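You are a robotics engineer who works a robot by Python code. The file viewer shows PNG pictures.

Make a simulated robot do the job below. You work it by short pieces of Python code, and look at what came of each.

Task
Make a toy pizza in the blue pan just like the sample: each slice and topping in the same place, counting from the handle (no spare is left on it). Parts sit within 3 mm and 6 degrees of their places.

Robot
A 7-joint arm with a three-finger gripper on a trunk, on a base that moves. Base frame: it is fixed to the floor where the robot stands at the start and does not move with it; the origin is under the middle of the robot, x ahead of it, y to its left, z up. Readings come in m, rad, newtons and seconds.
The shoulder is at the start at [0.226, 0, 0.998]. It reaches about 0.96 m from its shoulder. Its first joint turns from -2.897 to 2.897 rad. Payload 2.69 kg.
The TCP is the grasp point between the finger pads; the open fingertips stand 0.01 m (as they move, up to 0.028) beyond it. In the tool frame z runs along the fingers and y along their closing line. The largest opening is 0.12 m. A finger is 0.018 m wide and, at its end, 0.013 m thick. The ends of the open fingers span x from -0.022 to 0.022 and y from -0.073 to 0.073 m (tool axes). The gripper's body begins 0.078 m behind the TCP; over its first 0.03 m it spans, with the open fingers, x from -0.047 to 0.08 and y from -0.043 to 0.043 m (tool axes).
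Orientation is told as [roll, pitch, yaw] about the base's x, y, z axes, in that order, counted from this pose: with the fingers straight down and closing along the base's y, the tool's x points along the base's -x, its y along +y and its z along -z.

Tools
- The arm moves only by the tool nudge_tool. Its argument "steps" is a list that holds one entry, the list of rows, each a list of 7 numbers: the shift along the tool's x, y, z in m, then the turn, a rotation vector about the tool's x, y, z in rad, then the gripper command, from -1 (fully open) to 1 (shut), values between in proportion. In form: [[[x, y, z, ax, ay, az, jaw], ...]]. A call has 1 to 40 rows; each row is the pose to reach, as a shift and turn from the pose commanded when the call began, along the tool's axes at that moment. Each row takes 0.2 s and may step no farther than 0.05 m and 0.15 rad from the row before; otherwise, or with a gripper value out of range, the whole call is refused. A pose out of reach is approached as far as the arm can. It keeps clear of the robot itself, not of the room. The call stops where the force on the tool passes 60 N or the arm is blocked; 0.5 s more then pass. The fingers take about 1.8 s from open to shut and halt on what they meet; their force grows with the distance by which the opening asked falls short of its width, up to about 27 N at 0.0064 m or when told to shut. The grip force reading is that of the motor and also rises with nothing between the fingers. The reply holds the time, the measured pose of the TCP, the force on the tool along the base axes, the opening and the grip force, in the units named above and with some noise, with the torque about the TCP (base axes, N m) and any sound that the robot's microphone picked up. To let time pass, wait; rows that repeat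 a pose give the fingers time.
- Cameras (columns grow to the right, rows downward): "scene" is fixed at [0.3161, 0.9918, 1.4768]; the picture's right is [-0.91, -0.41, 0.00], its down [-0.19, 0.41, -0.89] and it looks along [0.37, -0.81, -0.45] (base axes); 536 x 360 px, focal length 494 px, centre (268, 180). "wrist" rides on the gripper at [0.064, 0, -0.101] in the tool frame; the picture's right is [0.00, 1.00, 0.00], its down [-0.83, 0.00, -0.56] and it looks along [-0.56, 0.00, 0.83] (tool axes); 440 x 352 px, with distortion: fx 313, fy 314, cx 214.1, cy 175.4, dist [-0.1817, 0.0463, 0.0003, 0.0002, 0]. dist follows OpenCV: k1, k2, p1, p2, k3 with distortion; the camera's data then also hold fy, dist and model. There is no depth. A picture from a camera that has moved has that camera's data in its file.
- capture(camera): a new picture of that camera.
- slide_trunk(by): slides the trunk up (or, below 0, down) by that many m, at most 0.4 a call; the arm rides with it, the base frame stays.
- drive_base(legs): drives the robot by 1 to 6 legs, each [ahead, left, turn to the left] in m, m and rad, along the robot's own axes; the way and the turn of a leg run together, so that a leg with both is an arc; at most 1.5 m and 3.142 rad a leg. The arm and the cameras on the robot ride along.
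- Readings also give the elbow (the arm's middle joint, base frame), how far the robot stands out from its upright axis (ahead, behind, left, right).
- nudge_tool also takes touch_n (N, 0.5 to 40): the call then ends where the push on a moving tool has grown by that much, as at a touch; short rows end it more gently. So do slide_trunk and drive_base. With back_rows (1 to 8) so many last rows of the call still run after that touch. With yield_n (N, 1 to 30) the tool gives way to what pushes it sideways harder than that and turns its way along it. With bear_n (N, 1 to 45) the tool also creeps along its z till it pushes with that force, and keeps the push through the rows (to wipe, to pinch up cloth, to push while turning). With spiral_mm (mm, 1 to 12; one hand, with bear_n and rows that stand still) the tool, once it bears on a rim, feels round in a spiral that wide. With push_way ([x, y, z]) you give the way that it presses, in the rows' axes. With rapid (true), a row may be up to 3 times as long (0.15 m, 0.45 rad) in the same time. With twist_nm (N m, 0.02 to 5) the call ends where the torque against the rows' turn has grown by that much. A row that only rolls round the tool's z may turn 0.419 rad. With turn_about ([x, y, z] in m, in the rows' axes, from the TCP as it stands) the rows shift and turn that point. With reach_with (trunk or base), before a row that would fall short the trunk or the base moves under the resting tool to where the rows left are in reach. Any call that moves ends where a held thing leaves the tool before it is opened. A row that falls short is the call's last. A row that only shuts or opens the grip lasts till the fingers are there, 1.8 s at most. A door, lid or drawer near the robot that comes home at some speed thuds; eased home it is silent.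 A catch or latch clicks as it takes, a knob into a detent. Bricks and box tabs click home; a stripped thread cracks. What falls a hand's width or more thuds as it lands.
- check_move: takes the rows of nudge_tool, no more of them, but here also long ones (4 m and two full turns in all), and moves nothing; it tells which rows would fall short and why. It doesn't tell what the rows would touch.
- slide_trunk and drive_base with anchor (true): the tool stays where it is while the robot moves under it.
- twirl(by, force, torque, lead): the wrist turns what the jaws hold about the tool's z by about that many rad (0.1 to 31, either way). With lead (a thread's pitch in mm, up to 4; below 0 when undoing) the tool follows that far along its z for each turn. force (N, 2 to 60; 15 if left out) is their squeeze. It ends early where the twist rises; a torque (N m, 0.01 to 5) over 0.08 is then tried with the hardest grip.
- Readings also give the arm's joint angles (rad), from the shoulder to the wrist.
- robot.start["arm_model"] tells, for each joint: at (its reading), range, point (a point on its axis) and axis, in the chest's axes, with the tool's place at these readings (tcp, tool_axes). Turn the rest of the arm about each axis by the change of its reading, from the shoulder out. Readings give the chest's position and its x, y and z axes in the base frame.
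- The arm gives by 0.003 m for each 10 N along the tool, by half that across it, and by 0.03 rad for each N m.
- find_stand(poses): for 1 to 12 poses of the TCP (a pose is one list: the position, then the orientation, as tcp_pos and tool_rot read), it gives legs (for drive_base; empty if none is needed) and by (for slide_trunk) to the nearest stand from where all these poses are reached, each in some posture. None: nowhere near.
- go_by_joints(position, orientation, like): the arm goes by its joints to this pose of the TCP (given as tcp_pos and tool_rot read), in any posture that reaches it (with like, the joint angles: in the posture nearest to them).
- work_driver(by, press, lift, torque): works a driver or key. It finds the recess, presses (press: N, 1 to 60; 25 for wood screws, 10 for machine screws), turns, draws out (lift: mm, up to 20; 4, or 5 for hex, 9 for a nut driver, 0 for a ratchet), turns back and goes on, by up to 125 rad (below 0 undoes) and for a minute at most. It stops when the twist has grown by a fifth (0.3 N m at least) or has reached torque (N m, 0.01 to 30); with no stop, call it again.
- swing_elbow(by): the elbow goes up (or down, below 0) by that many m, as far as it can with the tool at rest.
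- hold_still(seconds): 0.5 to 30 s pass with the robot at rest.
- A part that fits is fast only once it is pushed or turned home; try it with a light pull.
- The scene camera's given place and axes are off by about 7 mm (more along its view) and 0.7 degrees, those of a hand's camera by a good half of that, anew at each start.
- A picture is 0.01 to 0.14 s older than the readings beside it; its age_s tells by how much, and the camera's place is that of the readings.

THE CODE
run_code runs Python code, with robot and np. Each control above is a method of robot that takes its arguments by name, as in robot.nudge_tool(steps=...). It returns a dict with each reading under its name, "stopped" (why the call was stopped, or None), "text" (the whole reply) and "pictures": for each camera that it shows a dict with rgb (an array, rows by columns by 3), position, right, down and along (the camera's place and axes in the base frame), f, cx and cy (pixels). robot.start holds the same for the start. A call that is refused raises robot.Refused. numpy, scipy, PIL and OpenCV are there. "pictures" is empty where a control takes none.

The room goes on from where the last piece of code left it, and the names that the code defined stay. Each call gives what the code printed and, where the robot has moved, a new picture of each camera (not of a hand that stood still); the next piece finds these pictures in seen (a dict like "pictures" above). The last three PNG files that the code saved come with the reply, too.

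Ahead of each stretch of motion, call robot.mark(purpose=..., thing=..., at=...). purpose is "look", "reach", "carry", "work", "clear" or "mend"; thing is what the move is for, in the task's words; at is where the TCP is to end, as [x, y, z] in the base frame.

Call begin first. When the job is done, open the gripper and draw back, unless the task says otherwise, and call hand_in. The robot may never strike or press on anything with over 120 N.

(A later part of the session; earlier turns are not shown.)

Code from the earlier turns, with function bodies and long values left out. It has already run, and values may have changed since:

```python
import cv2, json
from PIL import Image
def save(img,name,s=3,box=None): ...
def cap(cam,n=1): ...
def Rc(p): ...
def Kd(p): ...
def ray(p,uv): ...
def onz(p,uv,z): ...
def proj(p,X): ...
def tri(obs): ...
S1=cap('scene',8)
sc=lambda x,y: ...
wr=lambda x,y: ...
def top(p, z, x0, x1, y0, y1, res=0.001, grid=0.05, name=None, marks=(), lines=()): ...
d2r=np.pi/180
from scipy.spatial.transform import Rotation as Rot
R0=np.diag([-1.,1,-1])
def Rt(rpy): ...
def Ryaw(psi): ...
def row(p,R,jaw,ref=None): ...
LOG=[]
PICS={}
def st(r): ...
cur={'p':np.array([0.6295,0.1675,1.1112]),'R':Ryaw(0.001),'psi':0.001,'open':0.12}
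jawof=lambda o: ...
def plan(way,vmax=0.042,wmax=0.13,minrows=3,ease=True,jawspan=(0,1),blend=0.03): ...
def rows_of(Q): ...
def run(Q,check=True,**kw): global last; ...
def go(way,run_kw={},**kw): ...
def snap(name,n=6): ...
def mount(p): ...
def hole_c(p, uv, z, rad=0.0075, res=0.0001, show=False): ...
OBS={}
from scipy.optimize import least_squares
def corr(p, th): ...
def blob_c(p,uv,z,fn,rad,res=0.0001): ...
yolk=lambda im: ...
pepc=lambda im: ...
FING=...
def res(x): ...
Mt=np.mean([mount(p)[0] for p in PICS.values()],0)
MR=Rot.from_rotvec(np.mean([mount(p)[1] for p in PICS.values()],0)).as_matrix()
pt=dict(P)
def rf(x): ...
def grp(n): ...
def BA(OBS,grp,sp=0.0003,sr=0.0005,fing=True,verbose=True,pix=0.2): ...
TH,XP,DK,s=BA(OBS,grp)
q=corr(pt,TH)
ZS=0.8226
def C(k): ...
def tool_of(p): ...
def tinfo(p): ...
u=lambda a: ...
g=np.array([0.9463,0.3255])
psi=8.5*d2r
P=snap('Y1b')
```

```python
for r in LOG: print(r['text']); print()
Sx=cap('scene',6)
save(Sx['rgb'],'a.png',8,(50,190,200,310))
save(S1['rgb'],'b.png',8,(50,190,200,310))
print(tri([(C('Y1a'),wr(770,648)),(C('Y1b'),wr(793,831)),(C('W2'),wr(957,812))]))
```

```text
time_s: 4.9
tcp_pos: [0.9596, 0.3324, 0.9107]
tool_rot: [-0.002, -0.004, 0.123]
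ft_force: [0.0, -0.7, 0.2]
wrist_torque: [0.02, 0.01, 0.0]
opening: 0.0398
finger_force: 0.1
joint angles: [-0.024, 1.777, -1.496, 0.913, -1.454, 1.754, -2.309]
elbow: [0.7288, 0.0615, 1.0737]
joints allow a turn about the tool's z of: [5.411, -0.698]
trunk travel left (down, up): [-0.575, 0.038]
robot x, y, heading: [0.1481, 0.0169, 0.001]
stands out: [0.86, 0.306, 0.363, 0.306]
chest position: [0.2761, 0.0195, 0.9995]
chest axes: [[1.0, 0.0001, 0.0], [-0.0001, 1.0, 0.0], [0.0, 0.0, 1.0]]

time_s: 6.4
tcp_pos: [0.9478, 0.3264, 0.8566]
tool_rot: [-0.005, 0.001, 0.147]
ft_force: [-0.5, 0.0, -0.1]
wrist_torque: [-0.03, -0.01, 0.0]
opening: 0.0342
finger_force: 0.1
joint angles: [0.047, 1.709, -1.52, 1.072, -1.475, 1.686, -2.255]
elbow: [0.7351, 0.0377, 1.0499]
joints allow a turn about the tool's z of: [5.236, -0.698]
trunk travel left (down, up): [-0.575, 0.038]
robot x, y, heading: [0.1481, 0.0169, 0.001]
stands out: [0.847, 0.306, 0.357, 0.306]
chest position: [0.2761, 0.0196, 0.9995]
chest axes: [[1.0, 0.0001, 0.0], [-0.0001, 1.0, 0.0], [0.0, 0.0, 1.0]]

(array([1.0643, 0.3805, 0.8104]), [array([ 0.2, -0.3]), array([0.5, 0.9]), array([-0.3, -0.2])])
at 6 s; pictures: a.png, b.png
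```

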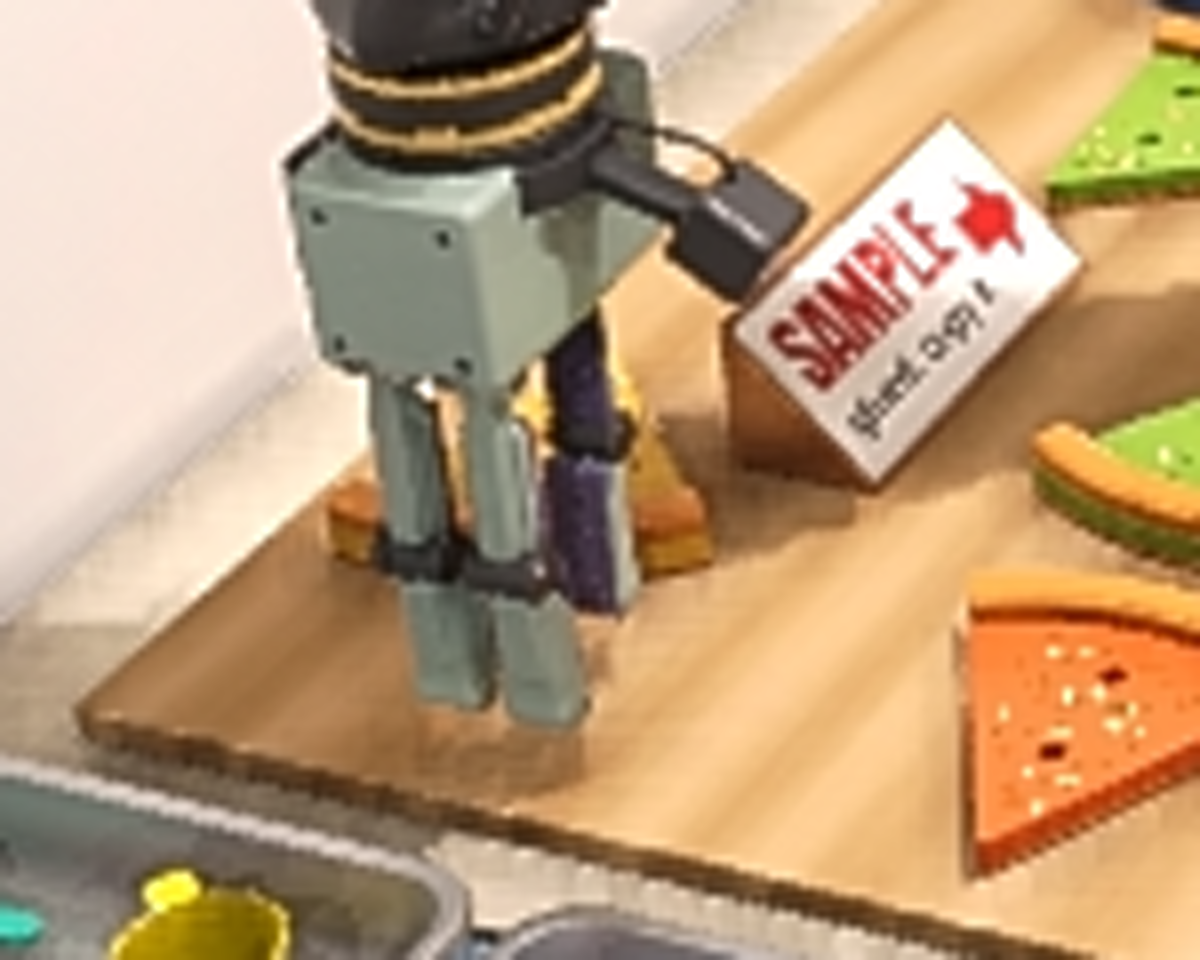

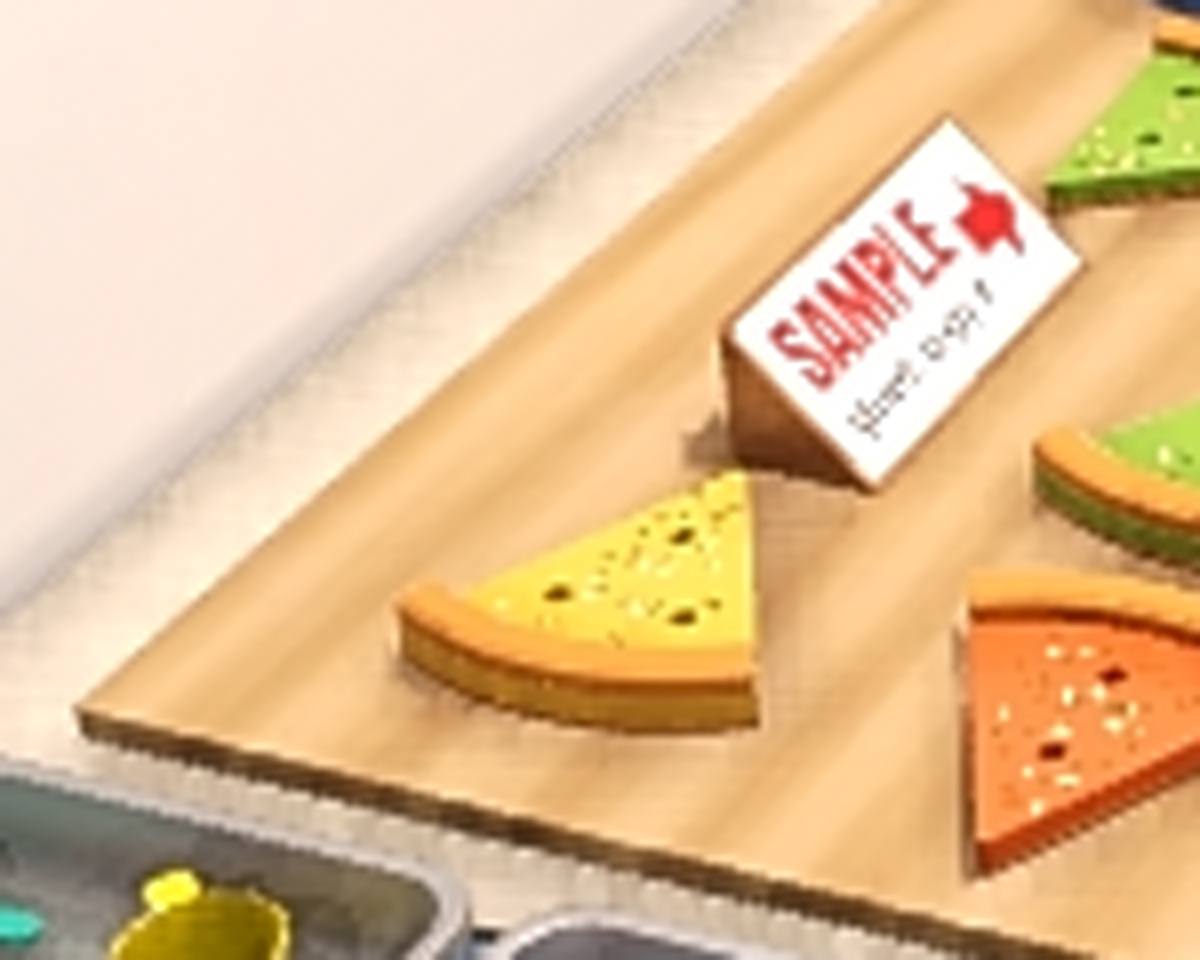

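```python
HOLES={'Y':np.array([[0.0383,0],[0.0724,0.0190],[0.0724,-0.0190]]),'O':np.array([[0.038,0],[0.072,0]]),'G':np.array([[0.045,0],[0.0724,0.019]])}
RO,RI,CH,TK=0.110,0.096,0.008,0.012
def R2(a): return np.array([[np.cos(a),-np.sin(a)],[np.sin(a),np.cos(a)]])
def fit2(A,B):
    A=np.array(A)[:,:2];B=np.array(B)[:,:2];a=A-A.mean(0);b=B-B.mean(0)
    ang=np.arctan2((a[:,0]*b[:,1]-a[:,1]*b[:,0]).sum(),(a*b).sum()); c=B.mean(0)-R2(ang)@A.mean(0)
    return c,ang,np.round((A@R2(ang).T+c-B)*1000,2)
def outline(c,al,z,kind):
    T=lambda P,zz:np.c_[np.array(P)@R2(al).T+c,np.full(len(P),zz)]
    def arc(r):
        h=np.pi/6-np.arcsin(0.001/r); return [r*u(t) for t in np.linspace(-h,h,15)]
    L=[T([arc(RI)[0],[0.002,0],arc(RI)[-1]],z),T(arc(RI+0.001)+arc(RO-0.001)[::-1]+arc(RI+0.001)[:1],z+CH),T(arc(RO),z),T(arc(RO),z-TK)]
    for h in HOLES[kind]: L.append(T([h+0.004*u(t) for t in np.linspace(0,2*np.pi,17)],z))
    return L
def overlay(p,L,name,s=3,box=None,col=(0,255,255)):
    x0,y0,x1,y1=box or (0,0,p['rgb'].shape[1],p['rgb'].shape[0])
    im=cv2.resize(p['rgb'][y0:y1,x0:x1],None,fx=s,fy=s,interpolation=cv2.INTER_CUBIC)
    for l in L:
        q=(proj(p,l)-[x0,y0]+.5)*s-.5
        if len(q)==1: cv2.drawMarker(im,tuple(int(round(v)) for v in q[0]),col,cv2.MARKER_CROSS,9,1)
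        else: cv2.polylines(im,[np.round(q*16).astype(np.int32)],False,col,1,cv2.LINE_AA,4)
    Image.fromarray(im).save(name)
c0,a0,e=fit2(HOLES['Y'],[XP['Y1i'],XP['Y1n'],XP['Y1f']]); print(c0,a0/d2r,e)
overlay(C('Y1a'),outline(c0,a0,ZS,'Y'),'a.png',5,(40,0,260,180))
hi=hole_c(C('Y1b'),wr(126,663),ZS); hn=hole_c(C('Y1b'),wr(216,562),ZS); print(hi,hn)
c1,a1,e=fit2(HOLES['Y'][:2],[hi[0],hn[0]]); print(c1,a1/d2r,e, c1+0.1028*u(a1))
overlay(C('Y1b'),outline(c1,a1,ZS,'Y'),'b.png',5,(0,100,200,290))
```

```text
[0.9616 0.2238] 98.59323911644665 [[-0.02 -0.03]
 [ 0.07 -0.  ]
 [-0.04  0.03]]
(array([1.0216, 0.2251, 0.8226]), array([ 41.6253, 220.5467]), np.float64(0.00795641610163698)) (array([0.9912, 0.2491, 0.8226]), array([ 71.8515, 187.1075]), np.float64(0.0077637456429277265))
[1.0365 0.1897] 112.69037406568836 [[ 0.12 -0.1 ]
 [-0.12  0.1 ]] [0.9969 0.2845]
at 6 s; pictures: a.png, b.png
```

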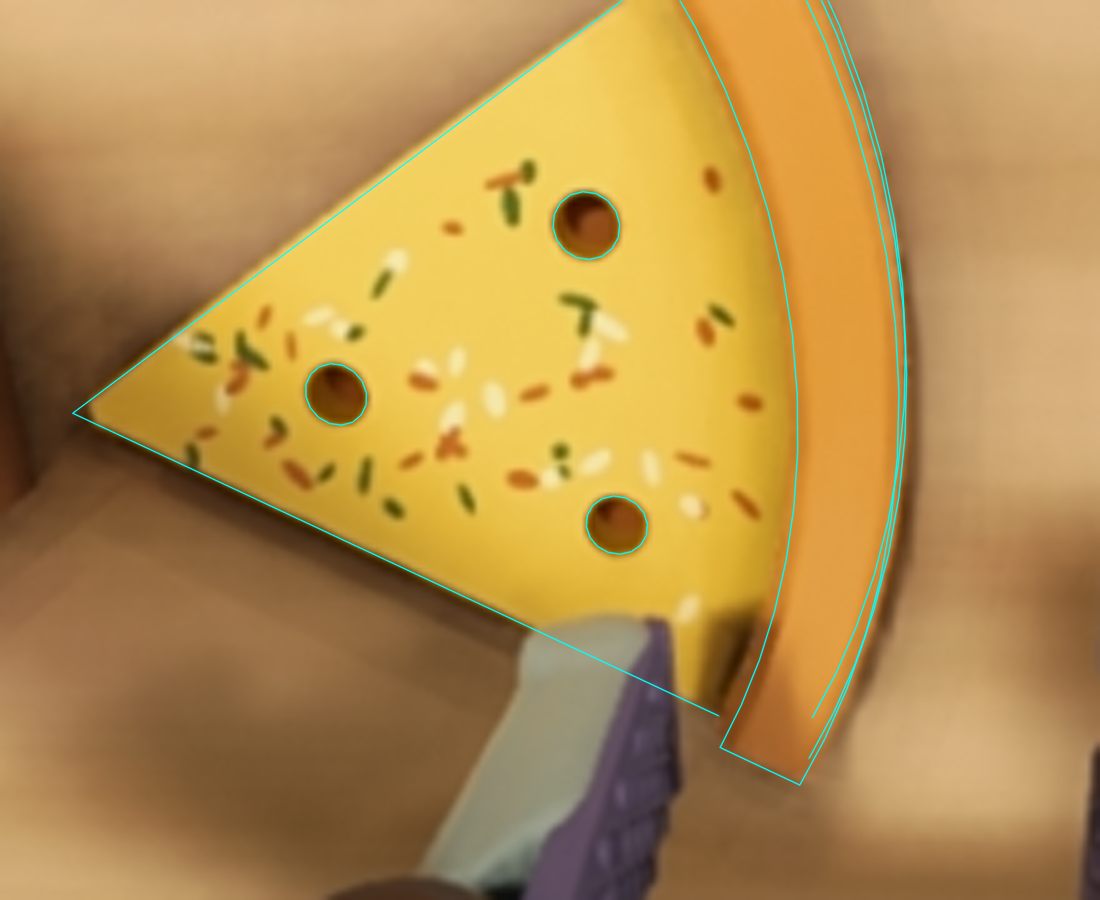

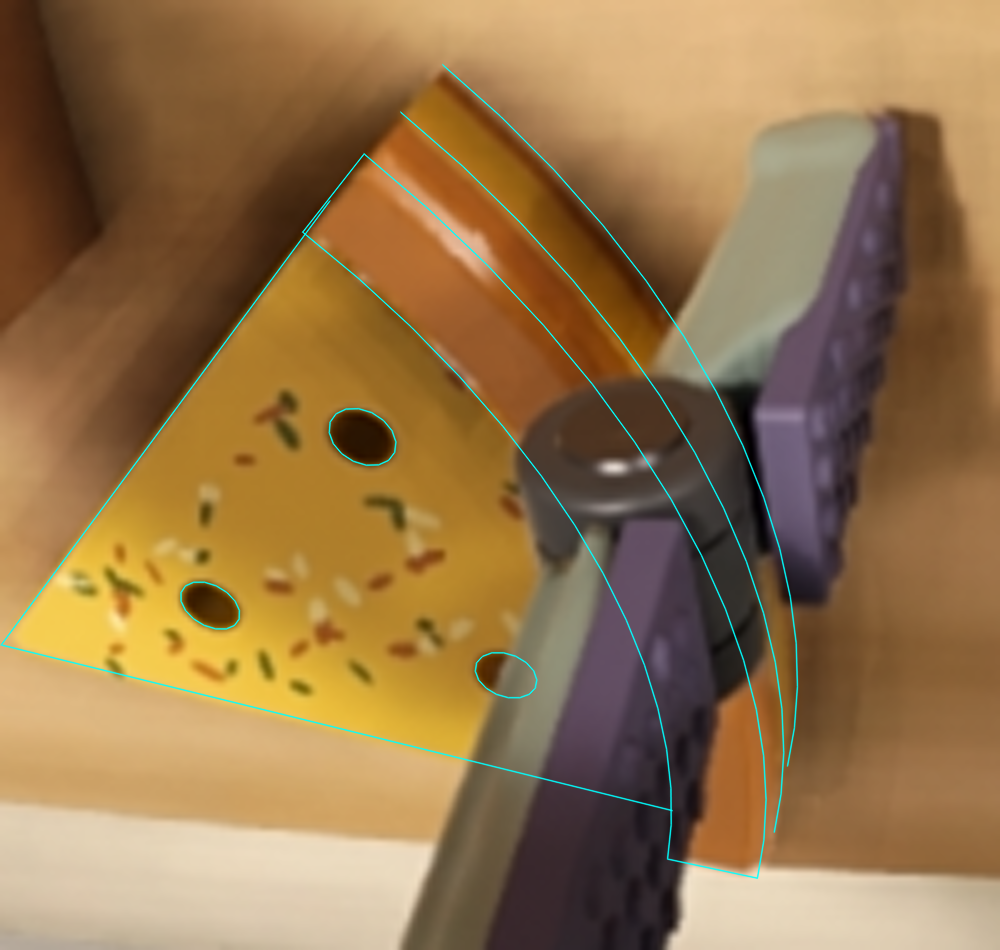

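```python
g=c1+0.1028*u(a1); psi=a1-np.pi/2
robot.mark(purpose='mend',thing='yellow slice',at=[g[0],g[1],0.851])
p0=cur['p']
r=go([([p0[0]+0.004,p0[1]-0.002,0.882],cur['psi']+0.03,0.034),([g[0],g[1],0.884],psi,0.034),([g[0],g[1],0.868],psi,0.034)],vmax=0.025,blend=0.012)
P=snap('Y1c'); print(tinfo(P))
overlay(C('Y1c'),outline(c1,a1,ZS,'Y'),'a.png',4,(0,0,330,260))
```

```text
t 8.1 p [0.9966 0.2849 0.8676] rot [-0.17  0.11 22.69] F [0.0, 0.3, -0.5] T [0.01, 0.0, 0.01] open 0.0342 ff 0.0 stopped None
   q [0.035, 1.717, -1.524, 0.866, -1.492, 1.705, -2.697] elbow [0.7336, 0.042, 1.053]
    ["joints allow a turn about the tool's z of: [5.76, -0.175]"]
   cmd [0.9969 0.2845 0.868 ] 22.69 err [-0.3  0.4 -0.4]
(array([0.9975, 0.2847, 0.868 ]), array([-0.1457,  0.0793, 22.6614]))
at 8 s; pictures: scene, wrist, a.png
```

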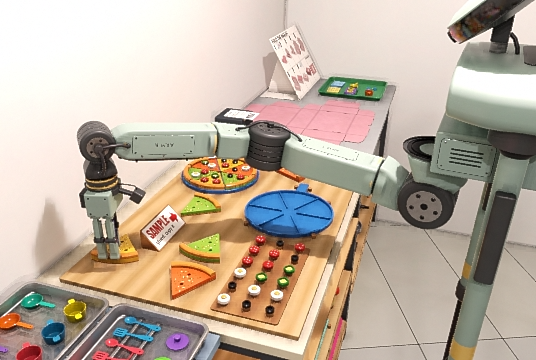

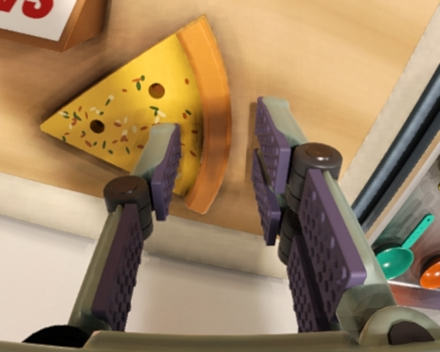

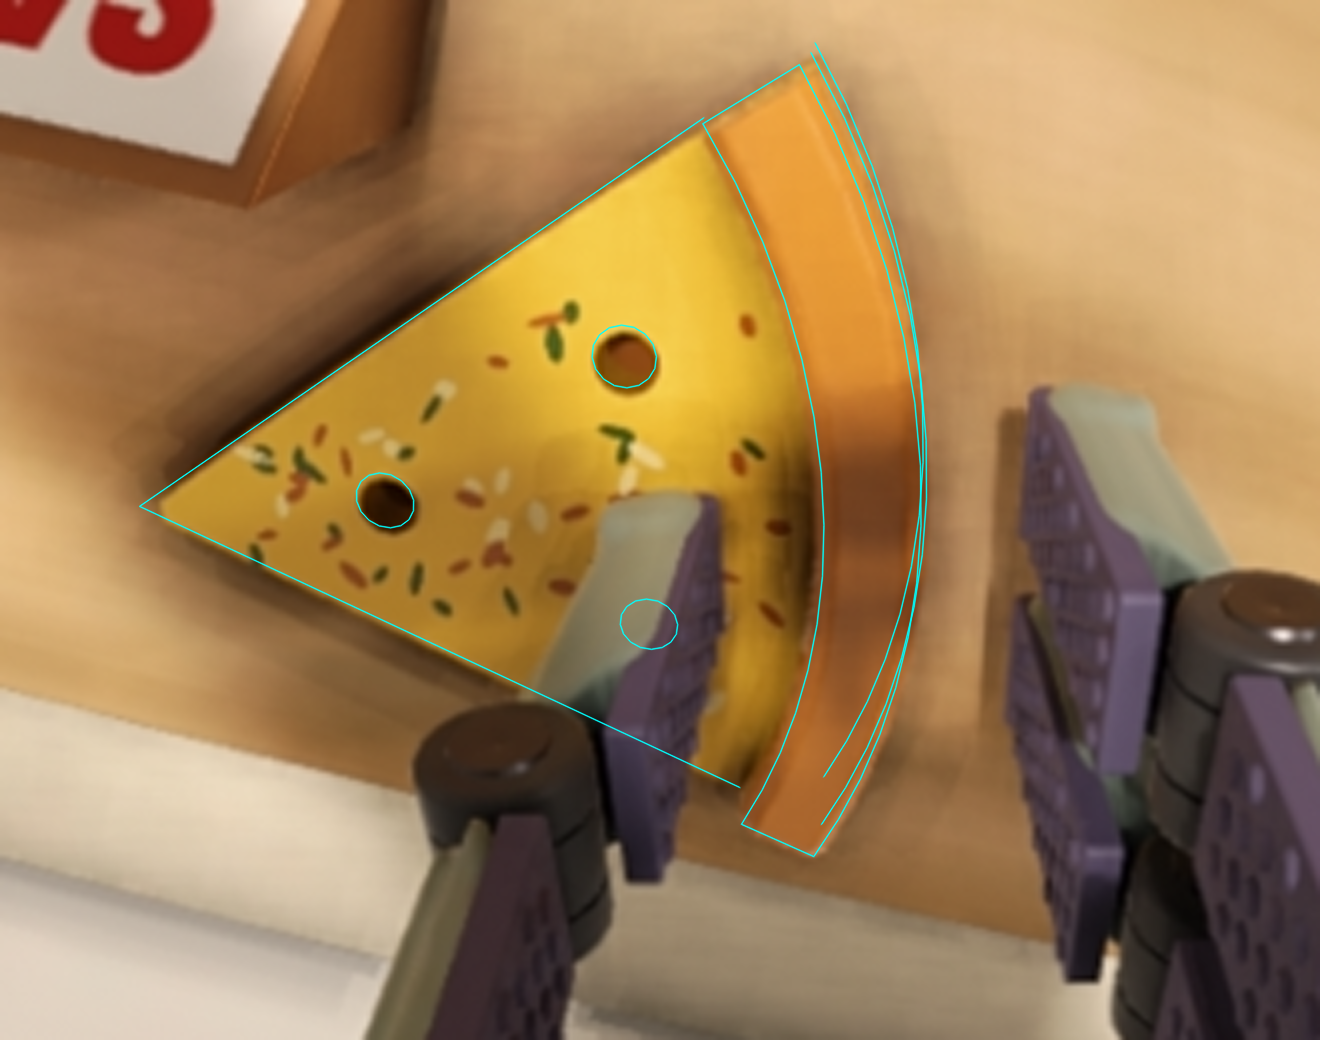

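```python
robot.mark(purpose='reach',thing='yellow slice',at=[g[0],g[1],0.851])
zs=[0.864,0.860,0.856,0.8535,0.852,0.8505,0.849,0.8475,0.846]
Q=np.array([[g[0],g[1],z,psi,0.034] for z in zs])
r=run(Q,touch_n=2.5); print(r['text'])
P=snap('Y1d'); print(tinfo(P))
overlay(C('Y1d'),outline(c1,a1,ZS,'Y'),'a.png',4,(0,0,330,260))
```

```text
t 10.1 p [0.9967 0.2854 0.8524] rot [-0.29  0.   22.69] F [-0.1, -0.2, 0.1] T [-0.01, 0.0, 0.0] open 0.0342 ff 0.0 stopped stopped in row 8: the force on the tool changed by as much as was asked; the commanded pose now lies on the row's line, as far along as the tool got
   q [0.045, 1.698, -1.532, 0.892, -1.499, 1.682, -2.684] elbow [0.7352, 0.0384, 1.0458]
    ["joints allow a turn about the tool's z of: [5.76, -0.175]", "stopped in row 8: the force on the tool changed by as much as was asked; the commanded pose now lies on the row's line, as far along as the tool got"]
   cmd [0.9967 0.2854 0.8524] 22.69 err [0. 0. 0.]
time_s: 10.1
tcp_pos: [0.9967, 0.2854, 0.8524]
tool_rot: [-0.005, 0.0, 0.396]
ft_force: [-0.1, -0.2, 0.1]
wrist_torque: [-0.01, 0.0, 0.0]
opening: 0.0342
finger_force: 0.0
joint angles: [0.045, 1.698, -1.532, 0.892, -1.499, 1.682, -2.684]
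elbow: [0.7352, 0.0384, 1.0458]
joints allow a turn about the tool's z of: [5.76, -0.175]
trunk travel left (down, up): [-0.576, 0.037]
robot x, y, heading: [0.1481, 0.0169, 0.001]
stands out: [0.897, 0.306, 0.316, 0.306]
chest position: [0.276, 0.0195, 0.9995]
chest axes: [[1.0, 0.0001, 0.0001], [-0.0001, 1.0, 0.0], [-0.0001, 0.0, 1.0]]
stopped in row 8: the force on the tool changed by as much as was asked; the commanded pose now lies on the row's line, as far along as the tool got
(array([0.9966, 0.2846, 0.8524]), array([-0.2061,  0.001 , 22.6354]))
at 10 s; pictures: scene, wrist, a.png
```

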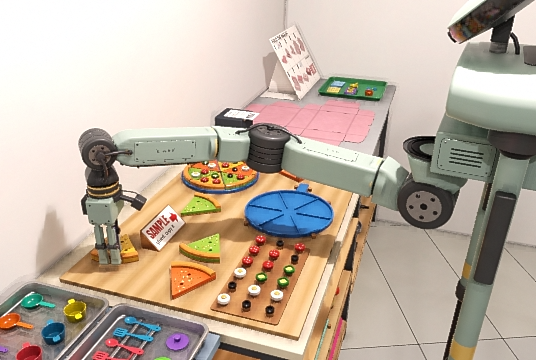

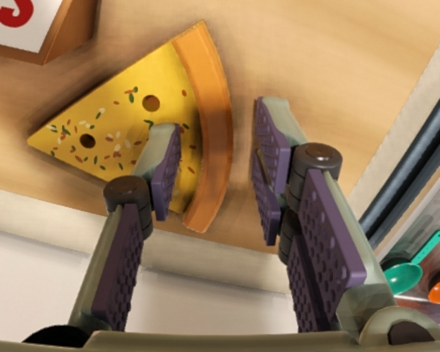

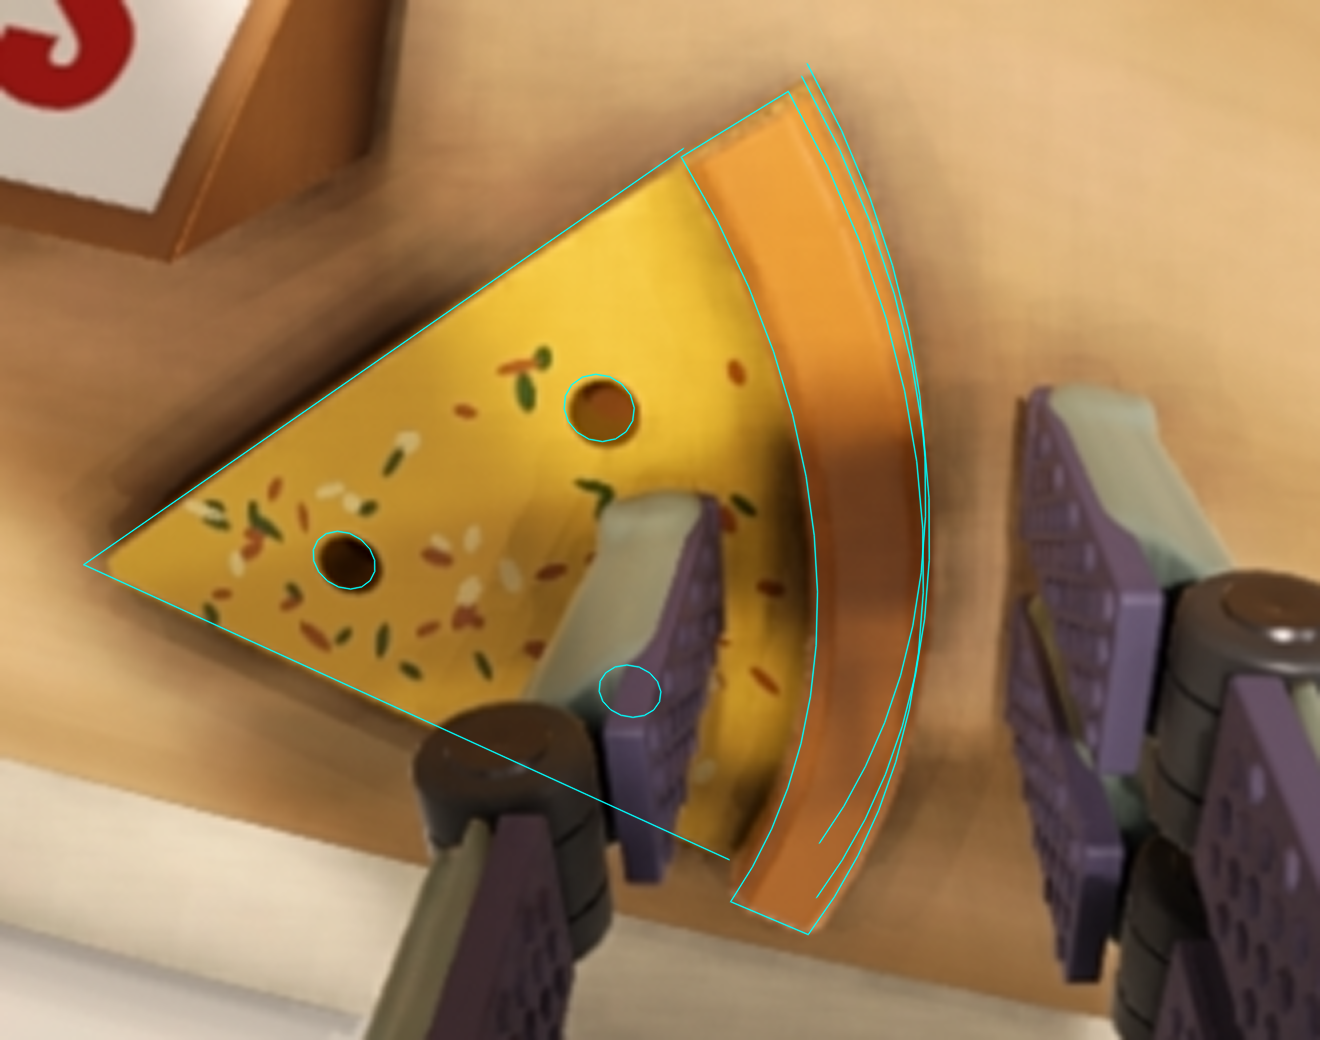

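```python
cur['p']=np.array([g[0],g[1],0.8524])
def run(Q,check=True,quiet=False,**kw):
    global last
    Q=np.array(Q,float); rows=rows_of(Q)
    if check:
        c=robot.check_move(steps=[rows])['text']
        if 'every row is in reach' not in c: print('CHECK:',c); raise RuntimeError('not in reach')
    r=robot.nudge_tool(steps=[rows],**kw); last=r; LOG.append(r)
    q=Q[-1].copy()
    if r['stopped'] is not None:
        path=np.r_[[list(cur['p'])+[cur['psi'],cur['open']]],Q]; m=np.array(r['tcp_pos']); best=1e9
        for a,b in zip(path[:-1],path[1:]):
            d=b[:3]-a[:3]; t=np.clip((m-a[:3])@d/max(d@d,1e-12),0,1); e=np.linalg.norm(a[:3]+t*d-m)
            if e<best: best=e; q=a+t*(b-a)
    cur.update(p=q[:3].copy(),psi=q[3],R=Ryaw(q[3]),open=q[4])
    print('t',r['time_s'],'p',np.array(r['tcp_pos']),'cmd',cur['p'],round(cur['psi']/d2r,2),'F',r['ft_force'],'T',r['wrist_torque'],'open',r['opening'],'ff',r['finger_force'],'q',r['joint angles'])
    extra=[l for l in r['text'].split('\n') if l.split(':')[0] not in ('time_s','tcp_pos','tool_rot','ft_force','wrist_torque','opening','finger_force','joint angles','elbow','trunk travel left (down, up)','robot x, y, heading','stands out','chest position','chest axes',"joints allow a turn about the tool's z of")]
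    if extra: print('   ',extra)
    return r
def grip(o): return run([list(cur['p'])+[cur['psi'],o]],check=False)
r=grip(0.005)
P=snap('Y1e'); print(tinfo(P))
overlay(C('Y1e'),outline(c1,a1,ZS,'Y'),'a.png',4,(0,0,330,260))
def pan_lines(c,a,zr=0.8165,zm=0.820,ri=0.1135,ro=0.1175):
    L=[np.array([np.r_[c+r*u(a+np.pi/6+k*np.pi/3),zr] for r in np.linspace(0.02,0.112,8)]) for k in range(6)]
    L+=[np.array([np.r_[c+r*u(t),zm] for t in np.linspace(0,2*np.pi,73)]) for r in(ri,ro)]
    return L
# rib ends, clicked in the two wide views
ends={'r1i':((268,606),(165,360)),'r1o':((420,658),(341,426)),'r2i':((256,576),(148,323)),'r2o':((364,494),(276,203)),'r0i':((246,620),(140,383)),'peg':((337,437),(238,126))}
for k,(a,b) in ends.items(): print(k,tri([(C('W1'),wr(*a)),(C('W2'),wr(*b))]))
PC=np.array([0.725,-0.0835]); PA=-84*d2r
overlay(C('W2'),pan_lines(PC,PA),'b.png',7,(0,20,135,190))
overlay(C('W1'),pan_lines(PC,PA),'c.png',7,(0,125,160,255))
```

```text
t 11.1 p [0.9967 0.2854 0.8523] cmd [0.9969 0.2845 0.8524] 22.69 F [0.1, 0.8, 0.0] T [-0.04, 0.0, -0.01] open 0.0136 ff 22.0 q [0.045, 1.698, -1.532, 0.892, -1.499, 1.682, -2.683]
    ['mean force: [-0.31, -0.13, 0.22]']
(array([0.9966, 0.2847, 0.8524]), array([-0.2177,  0.0074, 22.6346]))
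r1i (array([ 0.7349, -0.0654,  0.8151]), [array([ 0.1, -0. ]), array([-0.1,  0. ])])
r1o (array([0.7723, 0.0175, 0.8141]), [array([ 0.2, -0.1]), array([-0.2,  0.1])])
r2i (array([ 0.7164, -0.0699,  0.8123]), [array([-0.4,  0.2]), array([ 0.5, -0.2])])
r2o (array([0.663 , 0.0026, 0.8107]), [array([ 0.7, -0.2]), array([-0.8,  0.2])])
r0i (array([ 0.7476, -0.0831,  0.8128]), [array([-0.1,  0.1]), array([ 0.2, -0.1])])
peg (array([ 0.6279, -0.0057,  0.8149]), [array([-0.1,  0. ]), array([ 0.2, -0. ])])
at 11 s; pictures: scene, wrist, a.png, b.png, c.png
```

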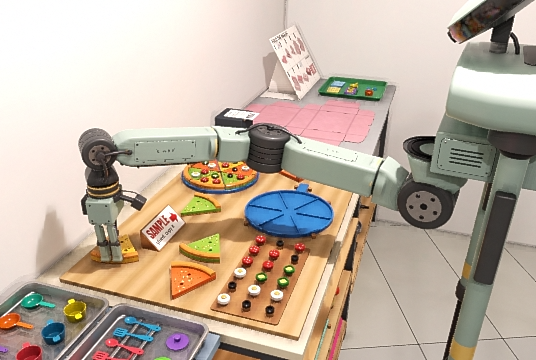

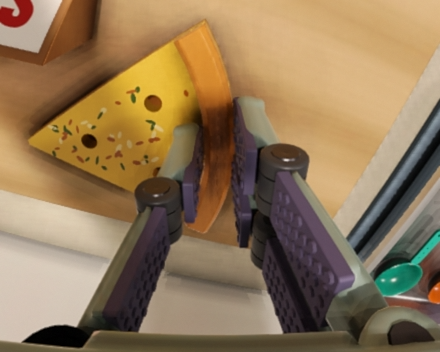

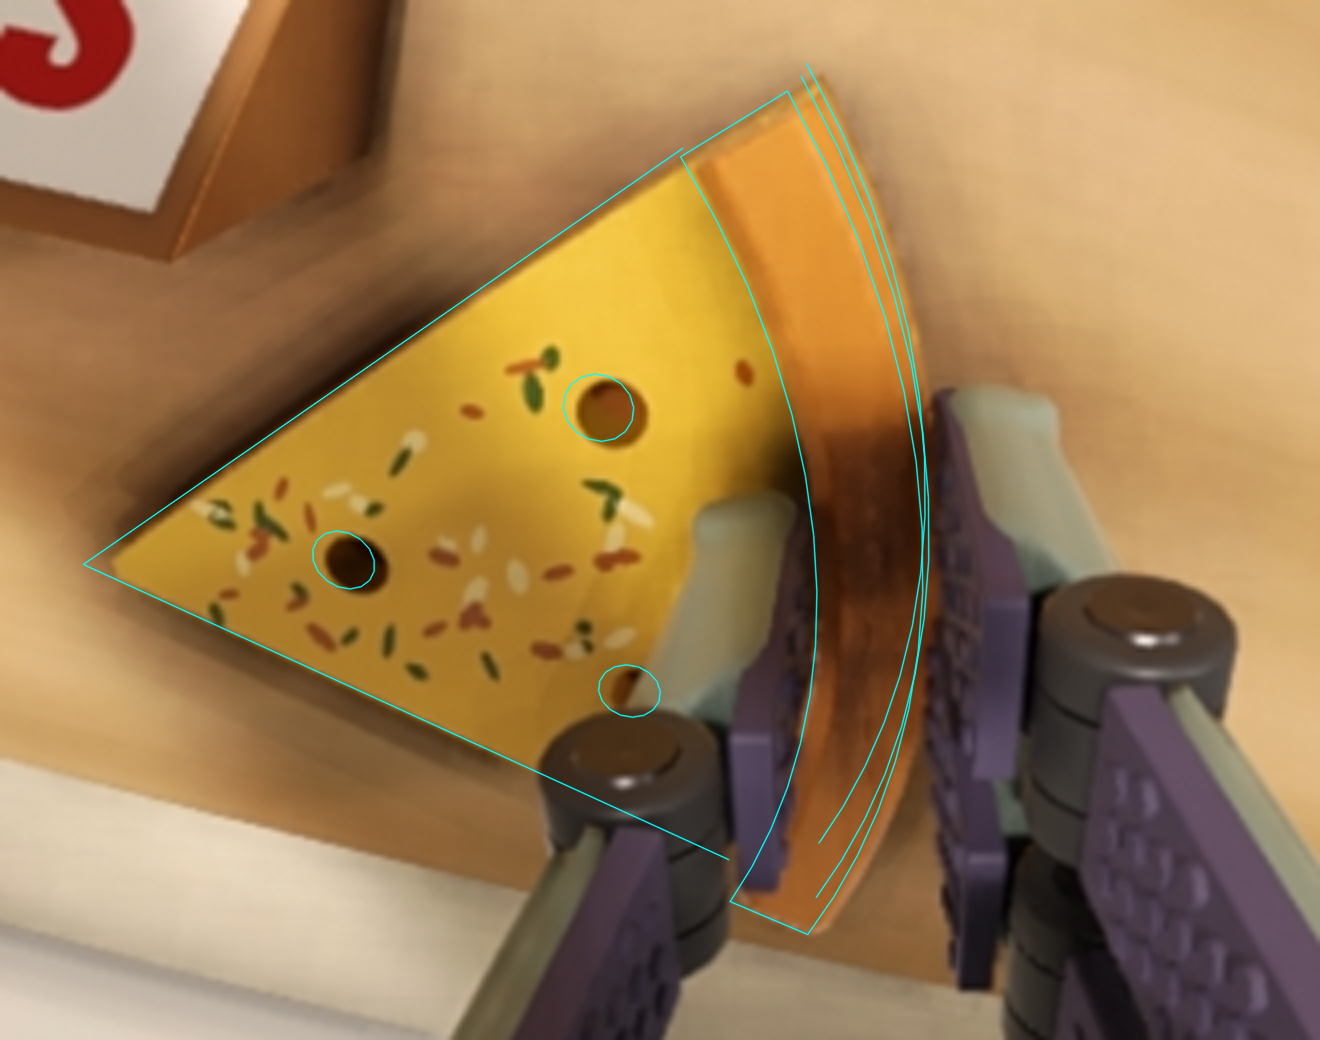

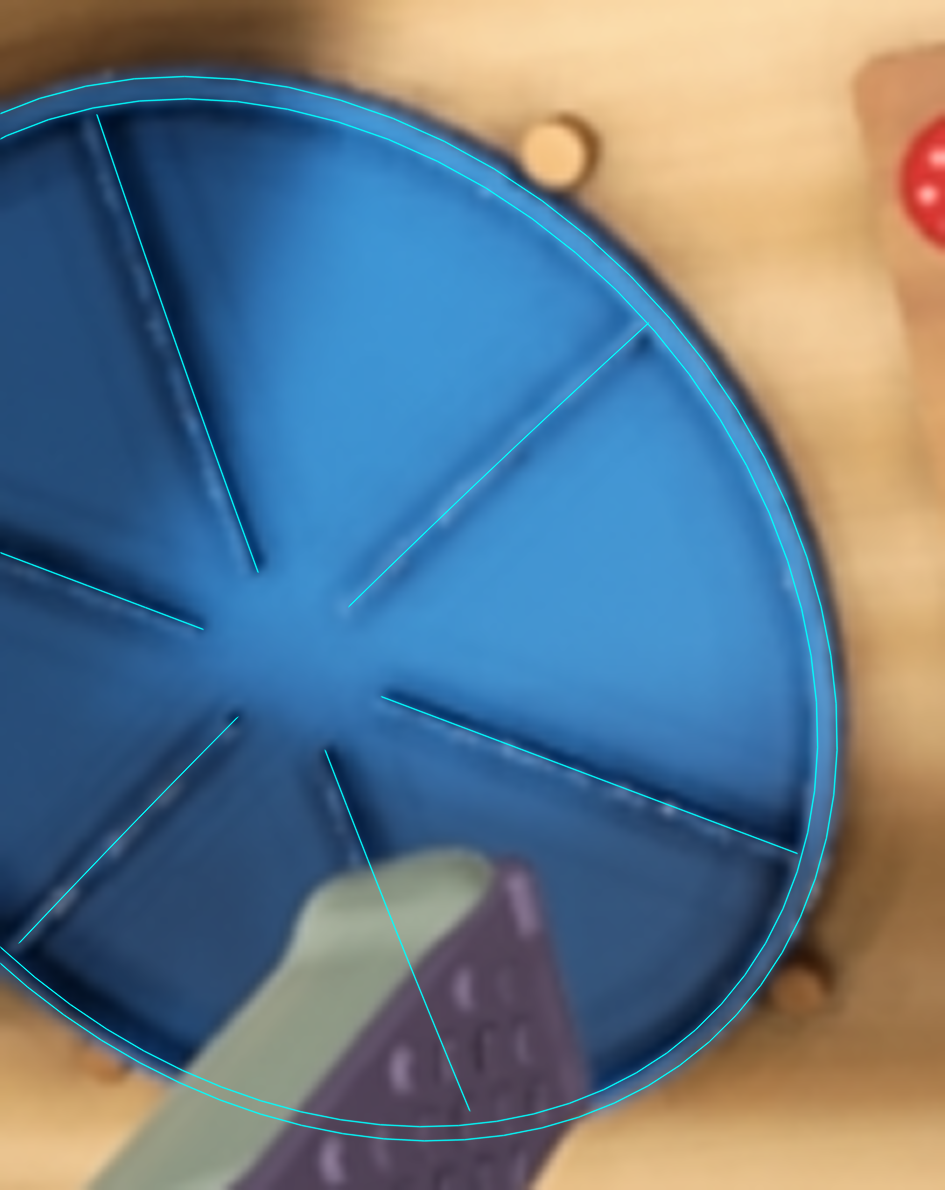

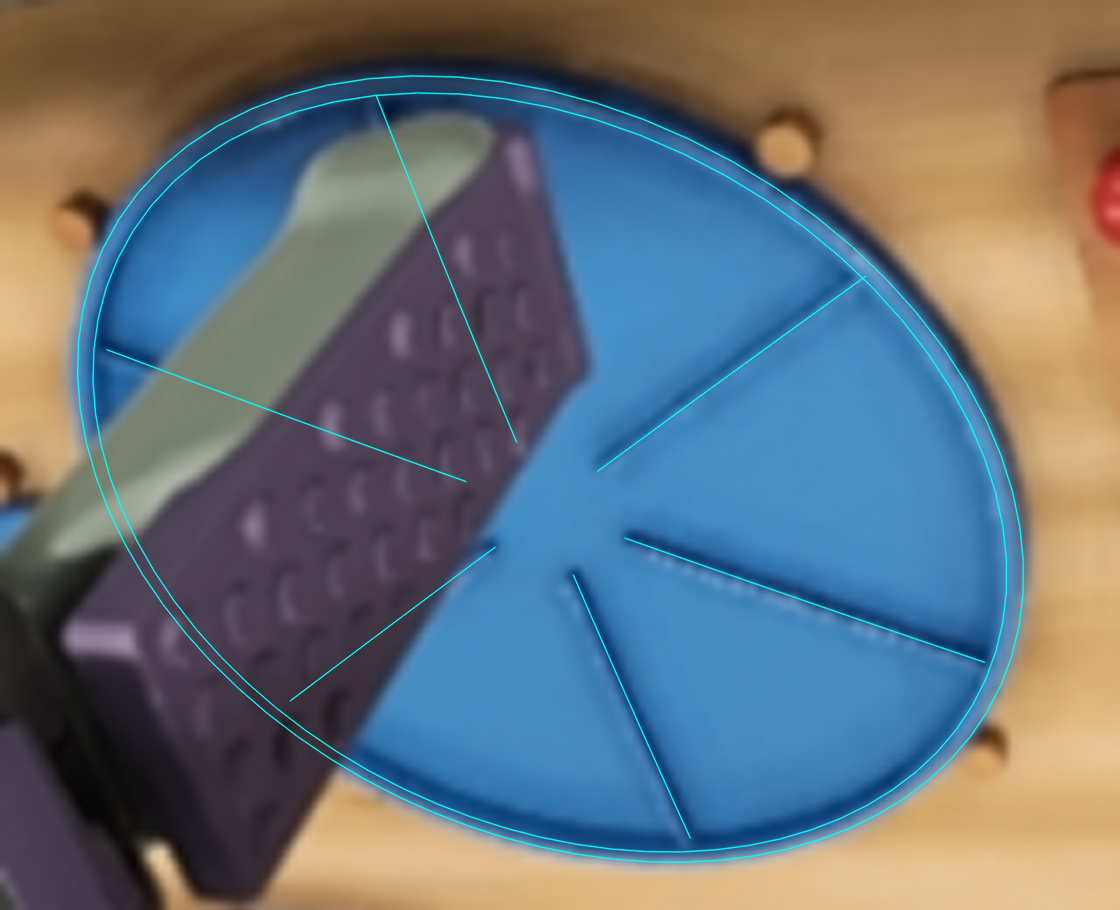

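```python
print('sign',tri([(C('W1'),wr(739,928)),(C('W2'),wr(721,782))]))
al=PA+np.pi; t=PC+0.1025*u(al); psi=al-np.pi/2
robot.mark(purpose='carry',thing='yellow slice',at=[t[0],t[1],0.856])
p0=cur['p'].copy()
r=go([([p0[0]-0.003,p0[1]+0.002,0.93],cur['psi'],0.005),([0.90,0.24,0.945],16*d2r,0.005),([t[0]+0.01,t[1]+0.012,0.92],psi,0.005),([t[0],t[1],0.885],psi,0.005)],vmax=0.035,blend=0.025)
P=snap('Y1f'); print(tinfo(P))
overlay(C('Y1f'),pan_lines(PC,PA),'a.png',4,(0,0,330,260))
```

```text
sign (array([0.9719, 0.2111, 0.8608]), [array([-0.,  0.]), array([ 0., -0.])])
t 15.0 p [0.713  0.0184 0.8839] cmd [0.7143 0.0184 0.885 ] 6.0 F [-0.6, -0.2, -0.6] T [0.01, -0.01, -0.01] open 0.0136 ff 21.3 q [1.185, 1.723, -1.255, 2.304, -1.246, 1.696, -2.079]
(array([0.7126, 0.0199, 0.885 ]), array([ 0.132 , -0.0769,  5.885 ]))
at 15 s; pictures: scene, wrist, a.png
```

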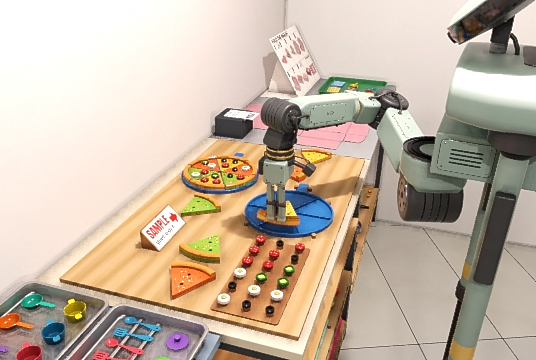

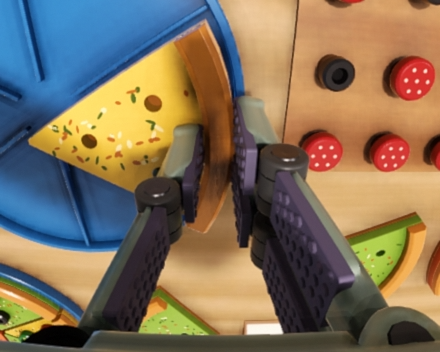

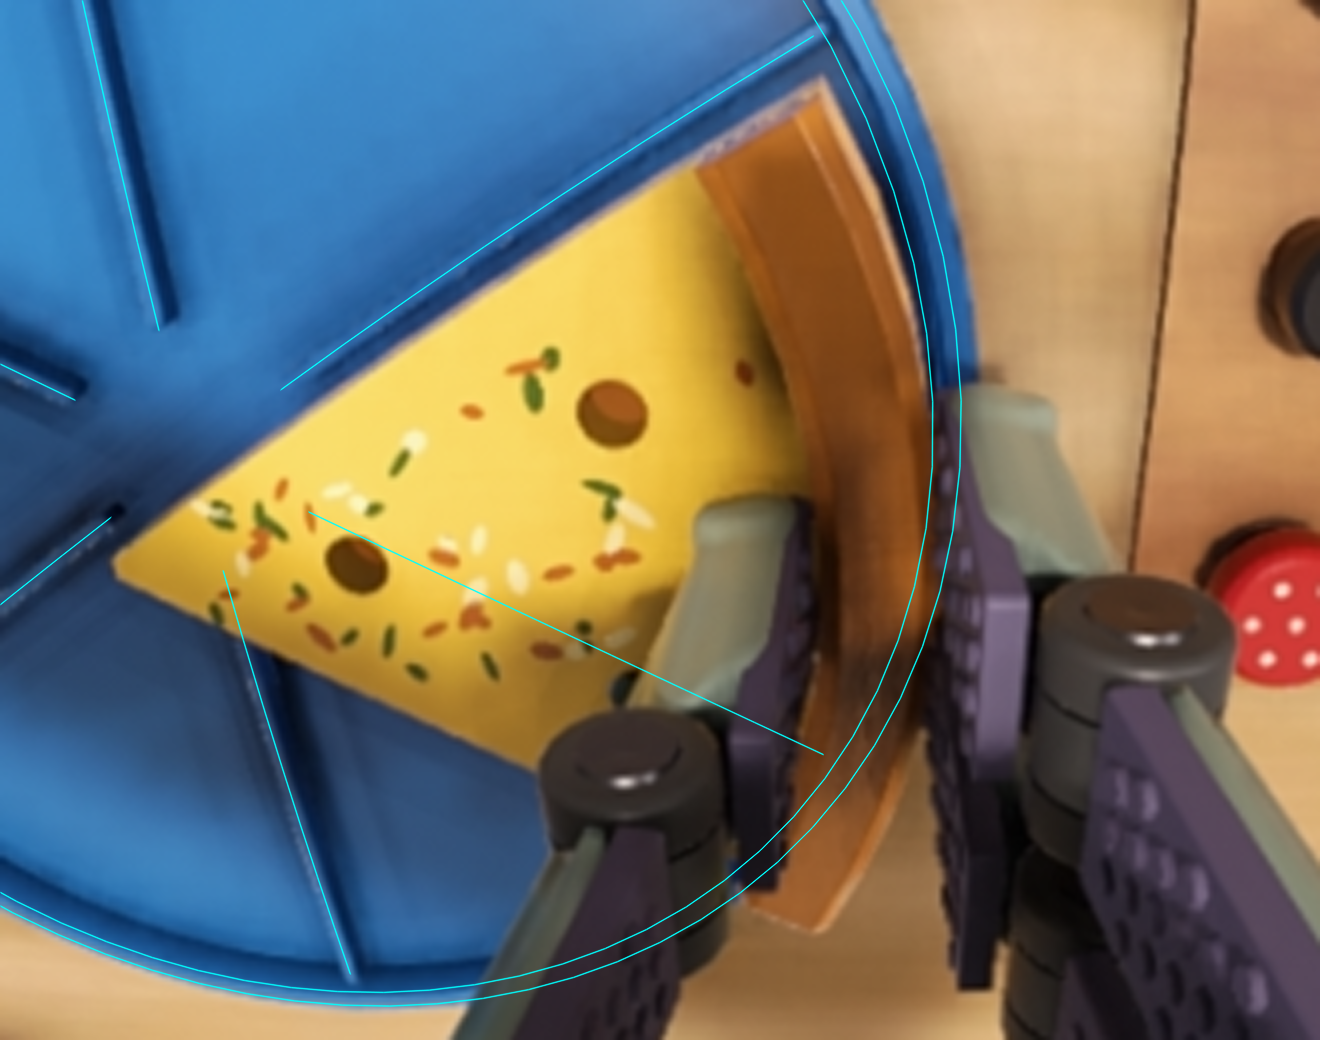

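```python
top(C('Y1f'),0.8165,0.64,0.86,-0.17,0.06,0.00018,grid=0.02,name='a.png')
save(P['rgb'],'b.png',7,(0,0,130,170))
save(P['rgb'],'c.png',6,(170,0,440,190))
```

```text
at 15 s; pictures: a.png, b.png, c.png
```

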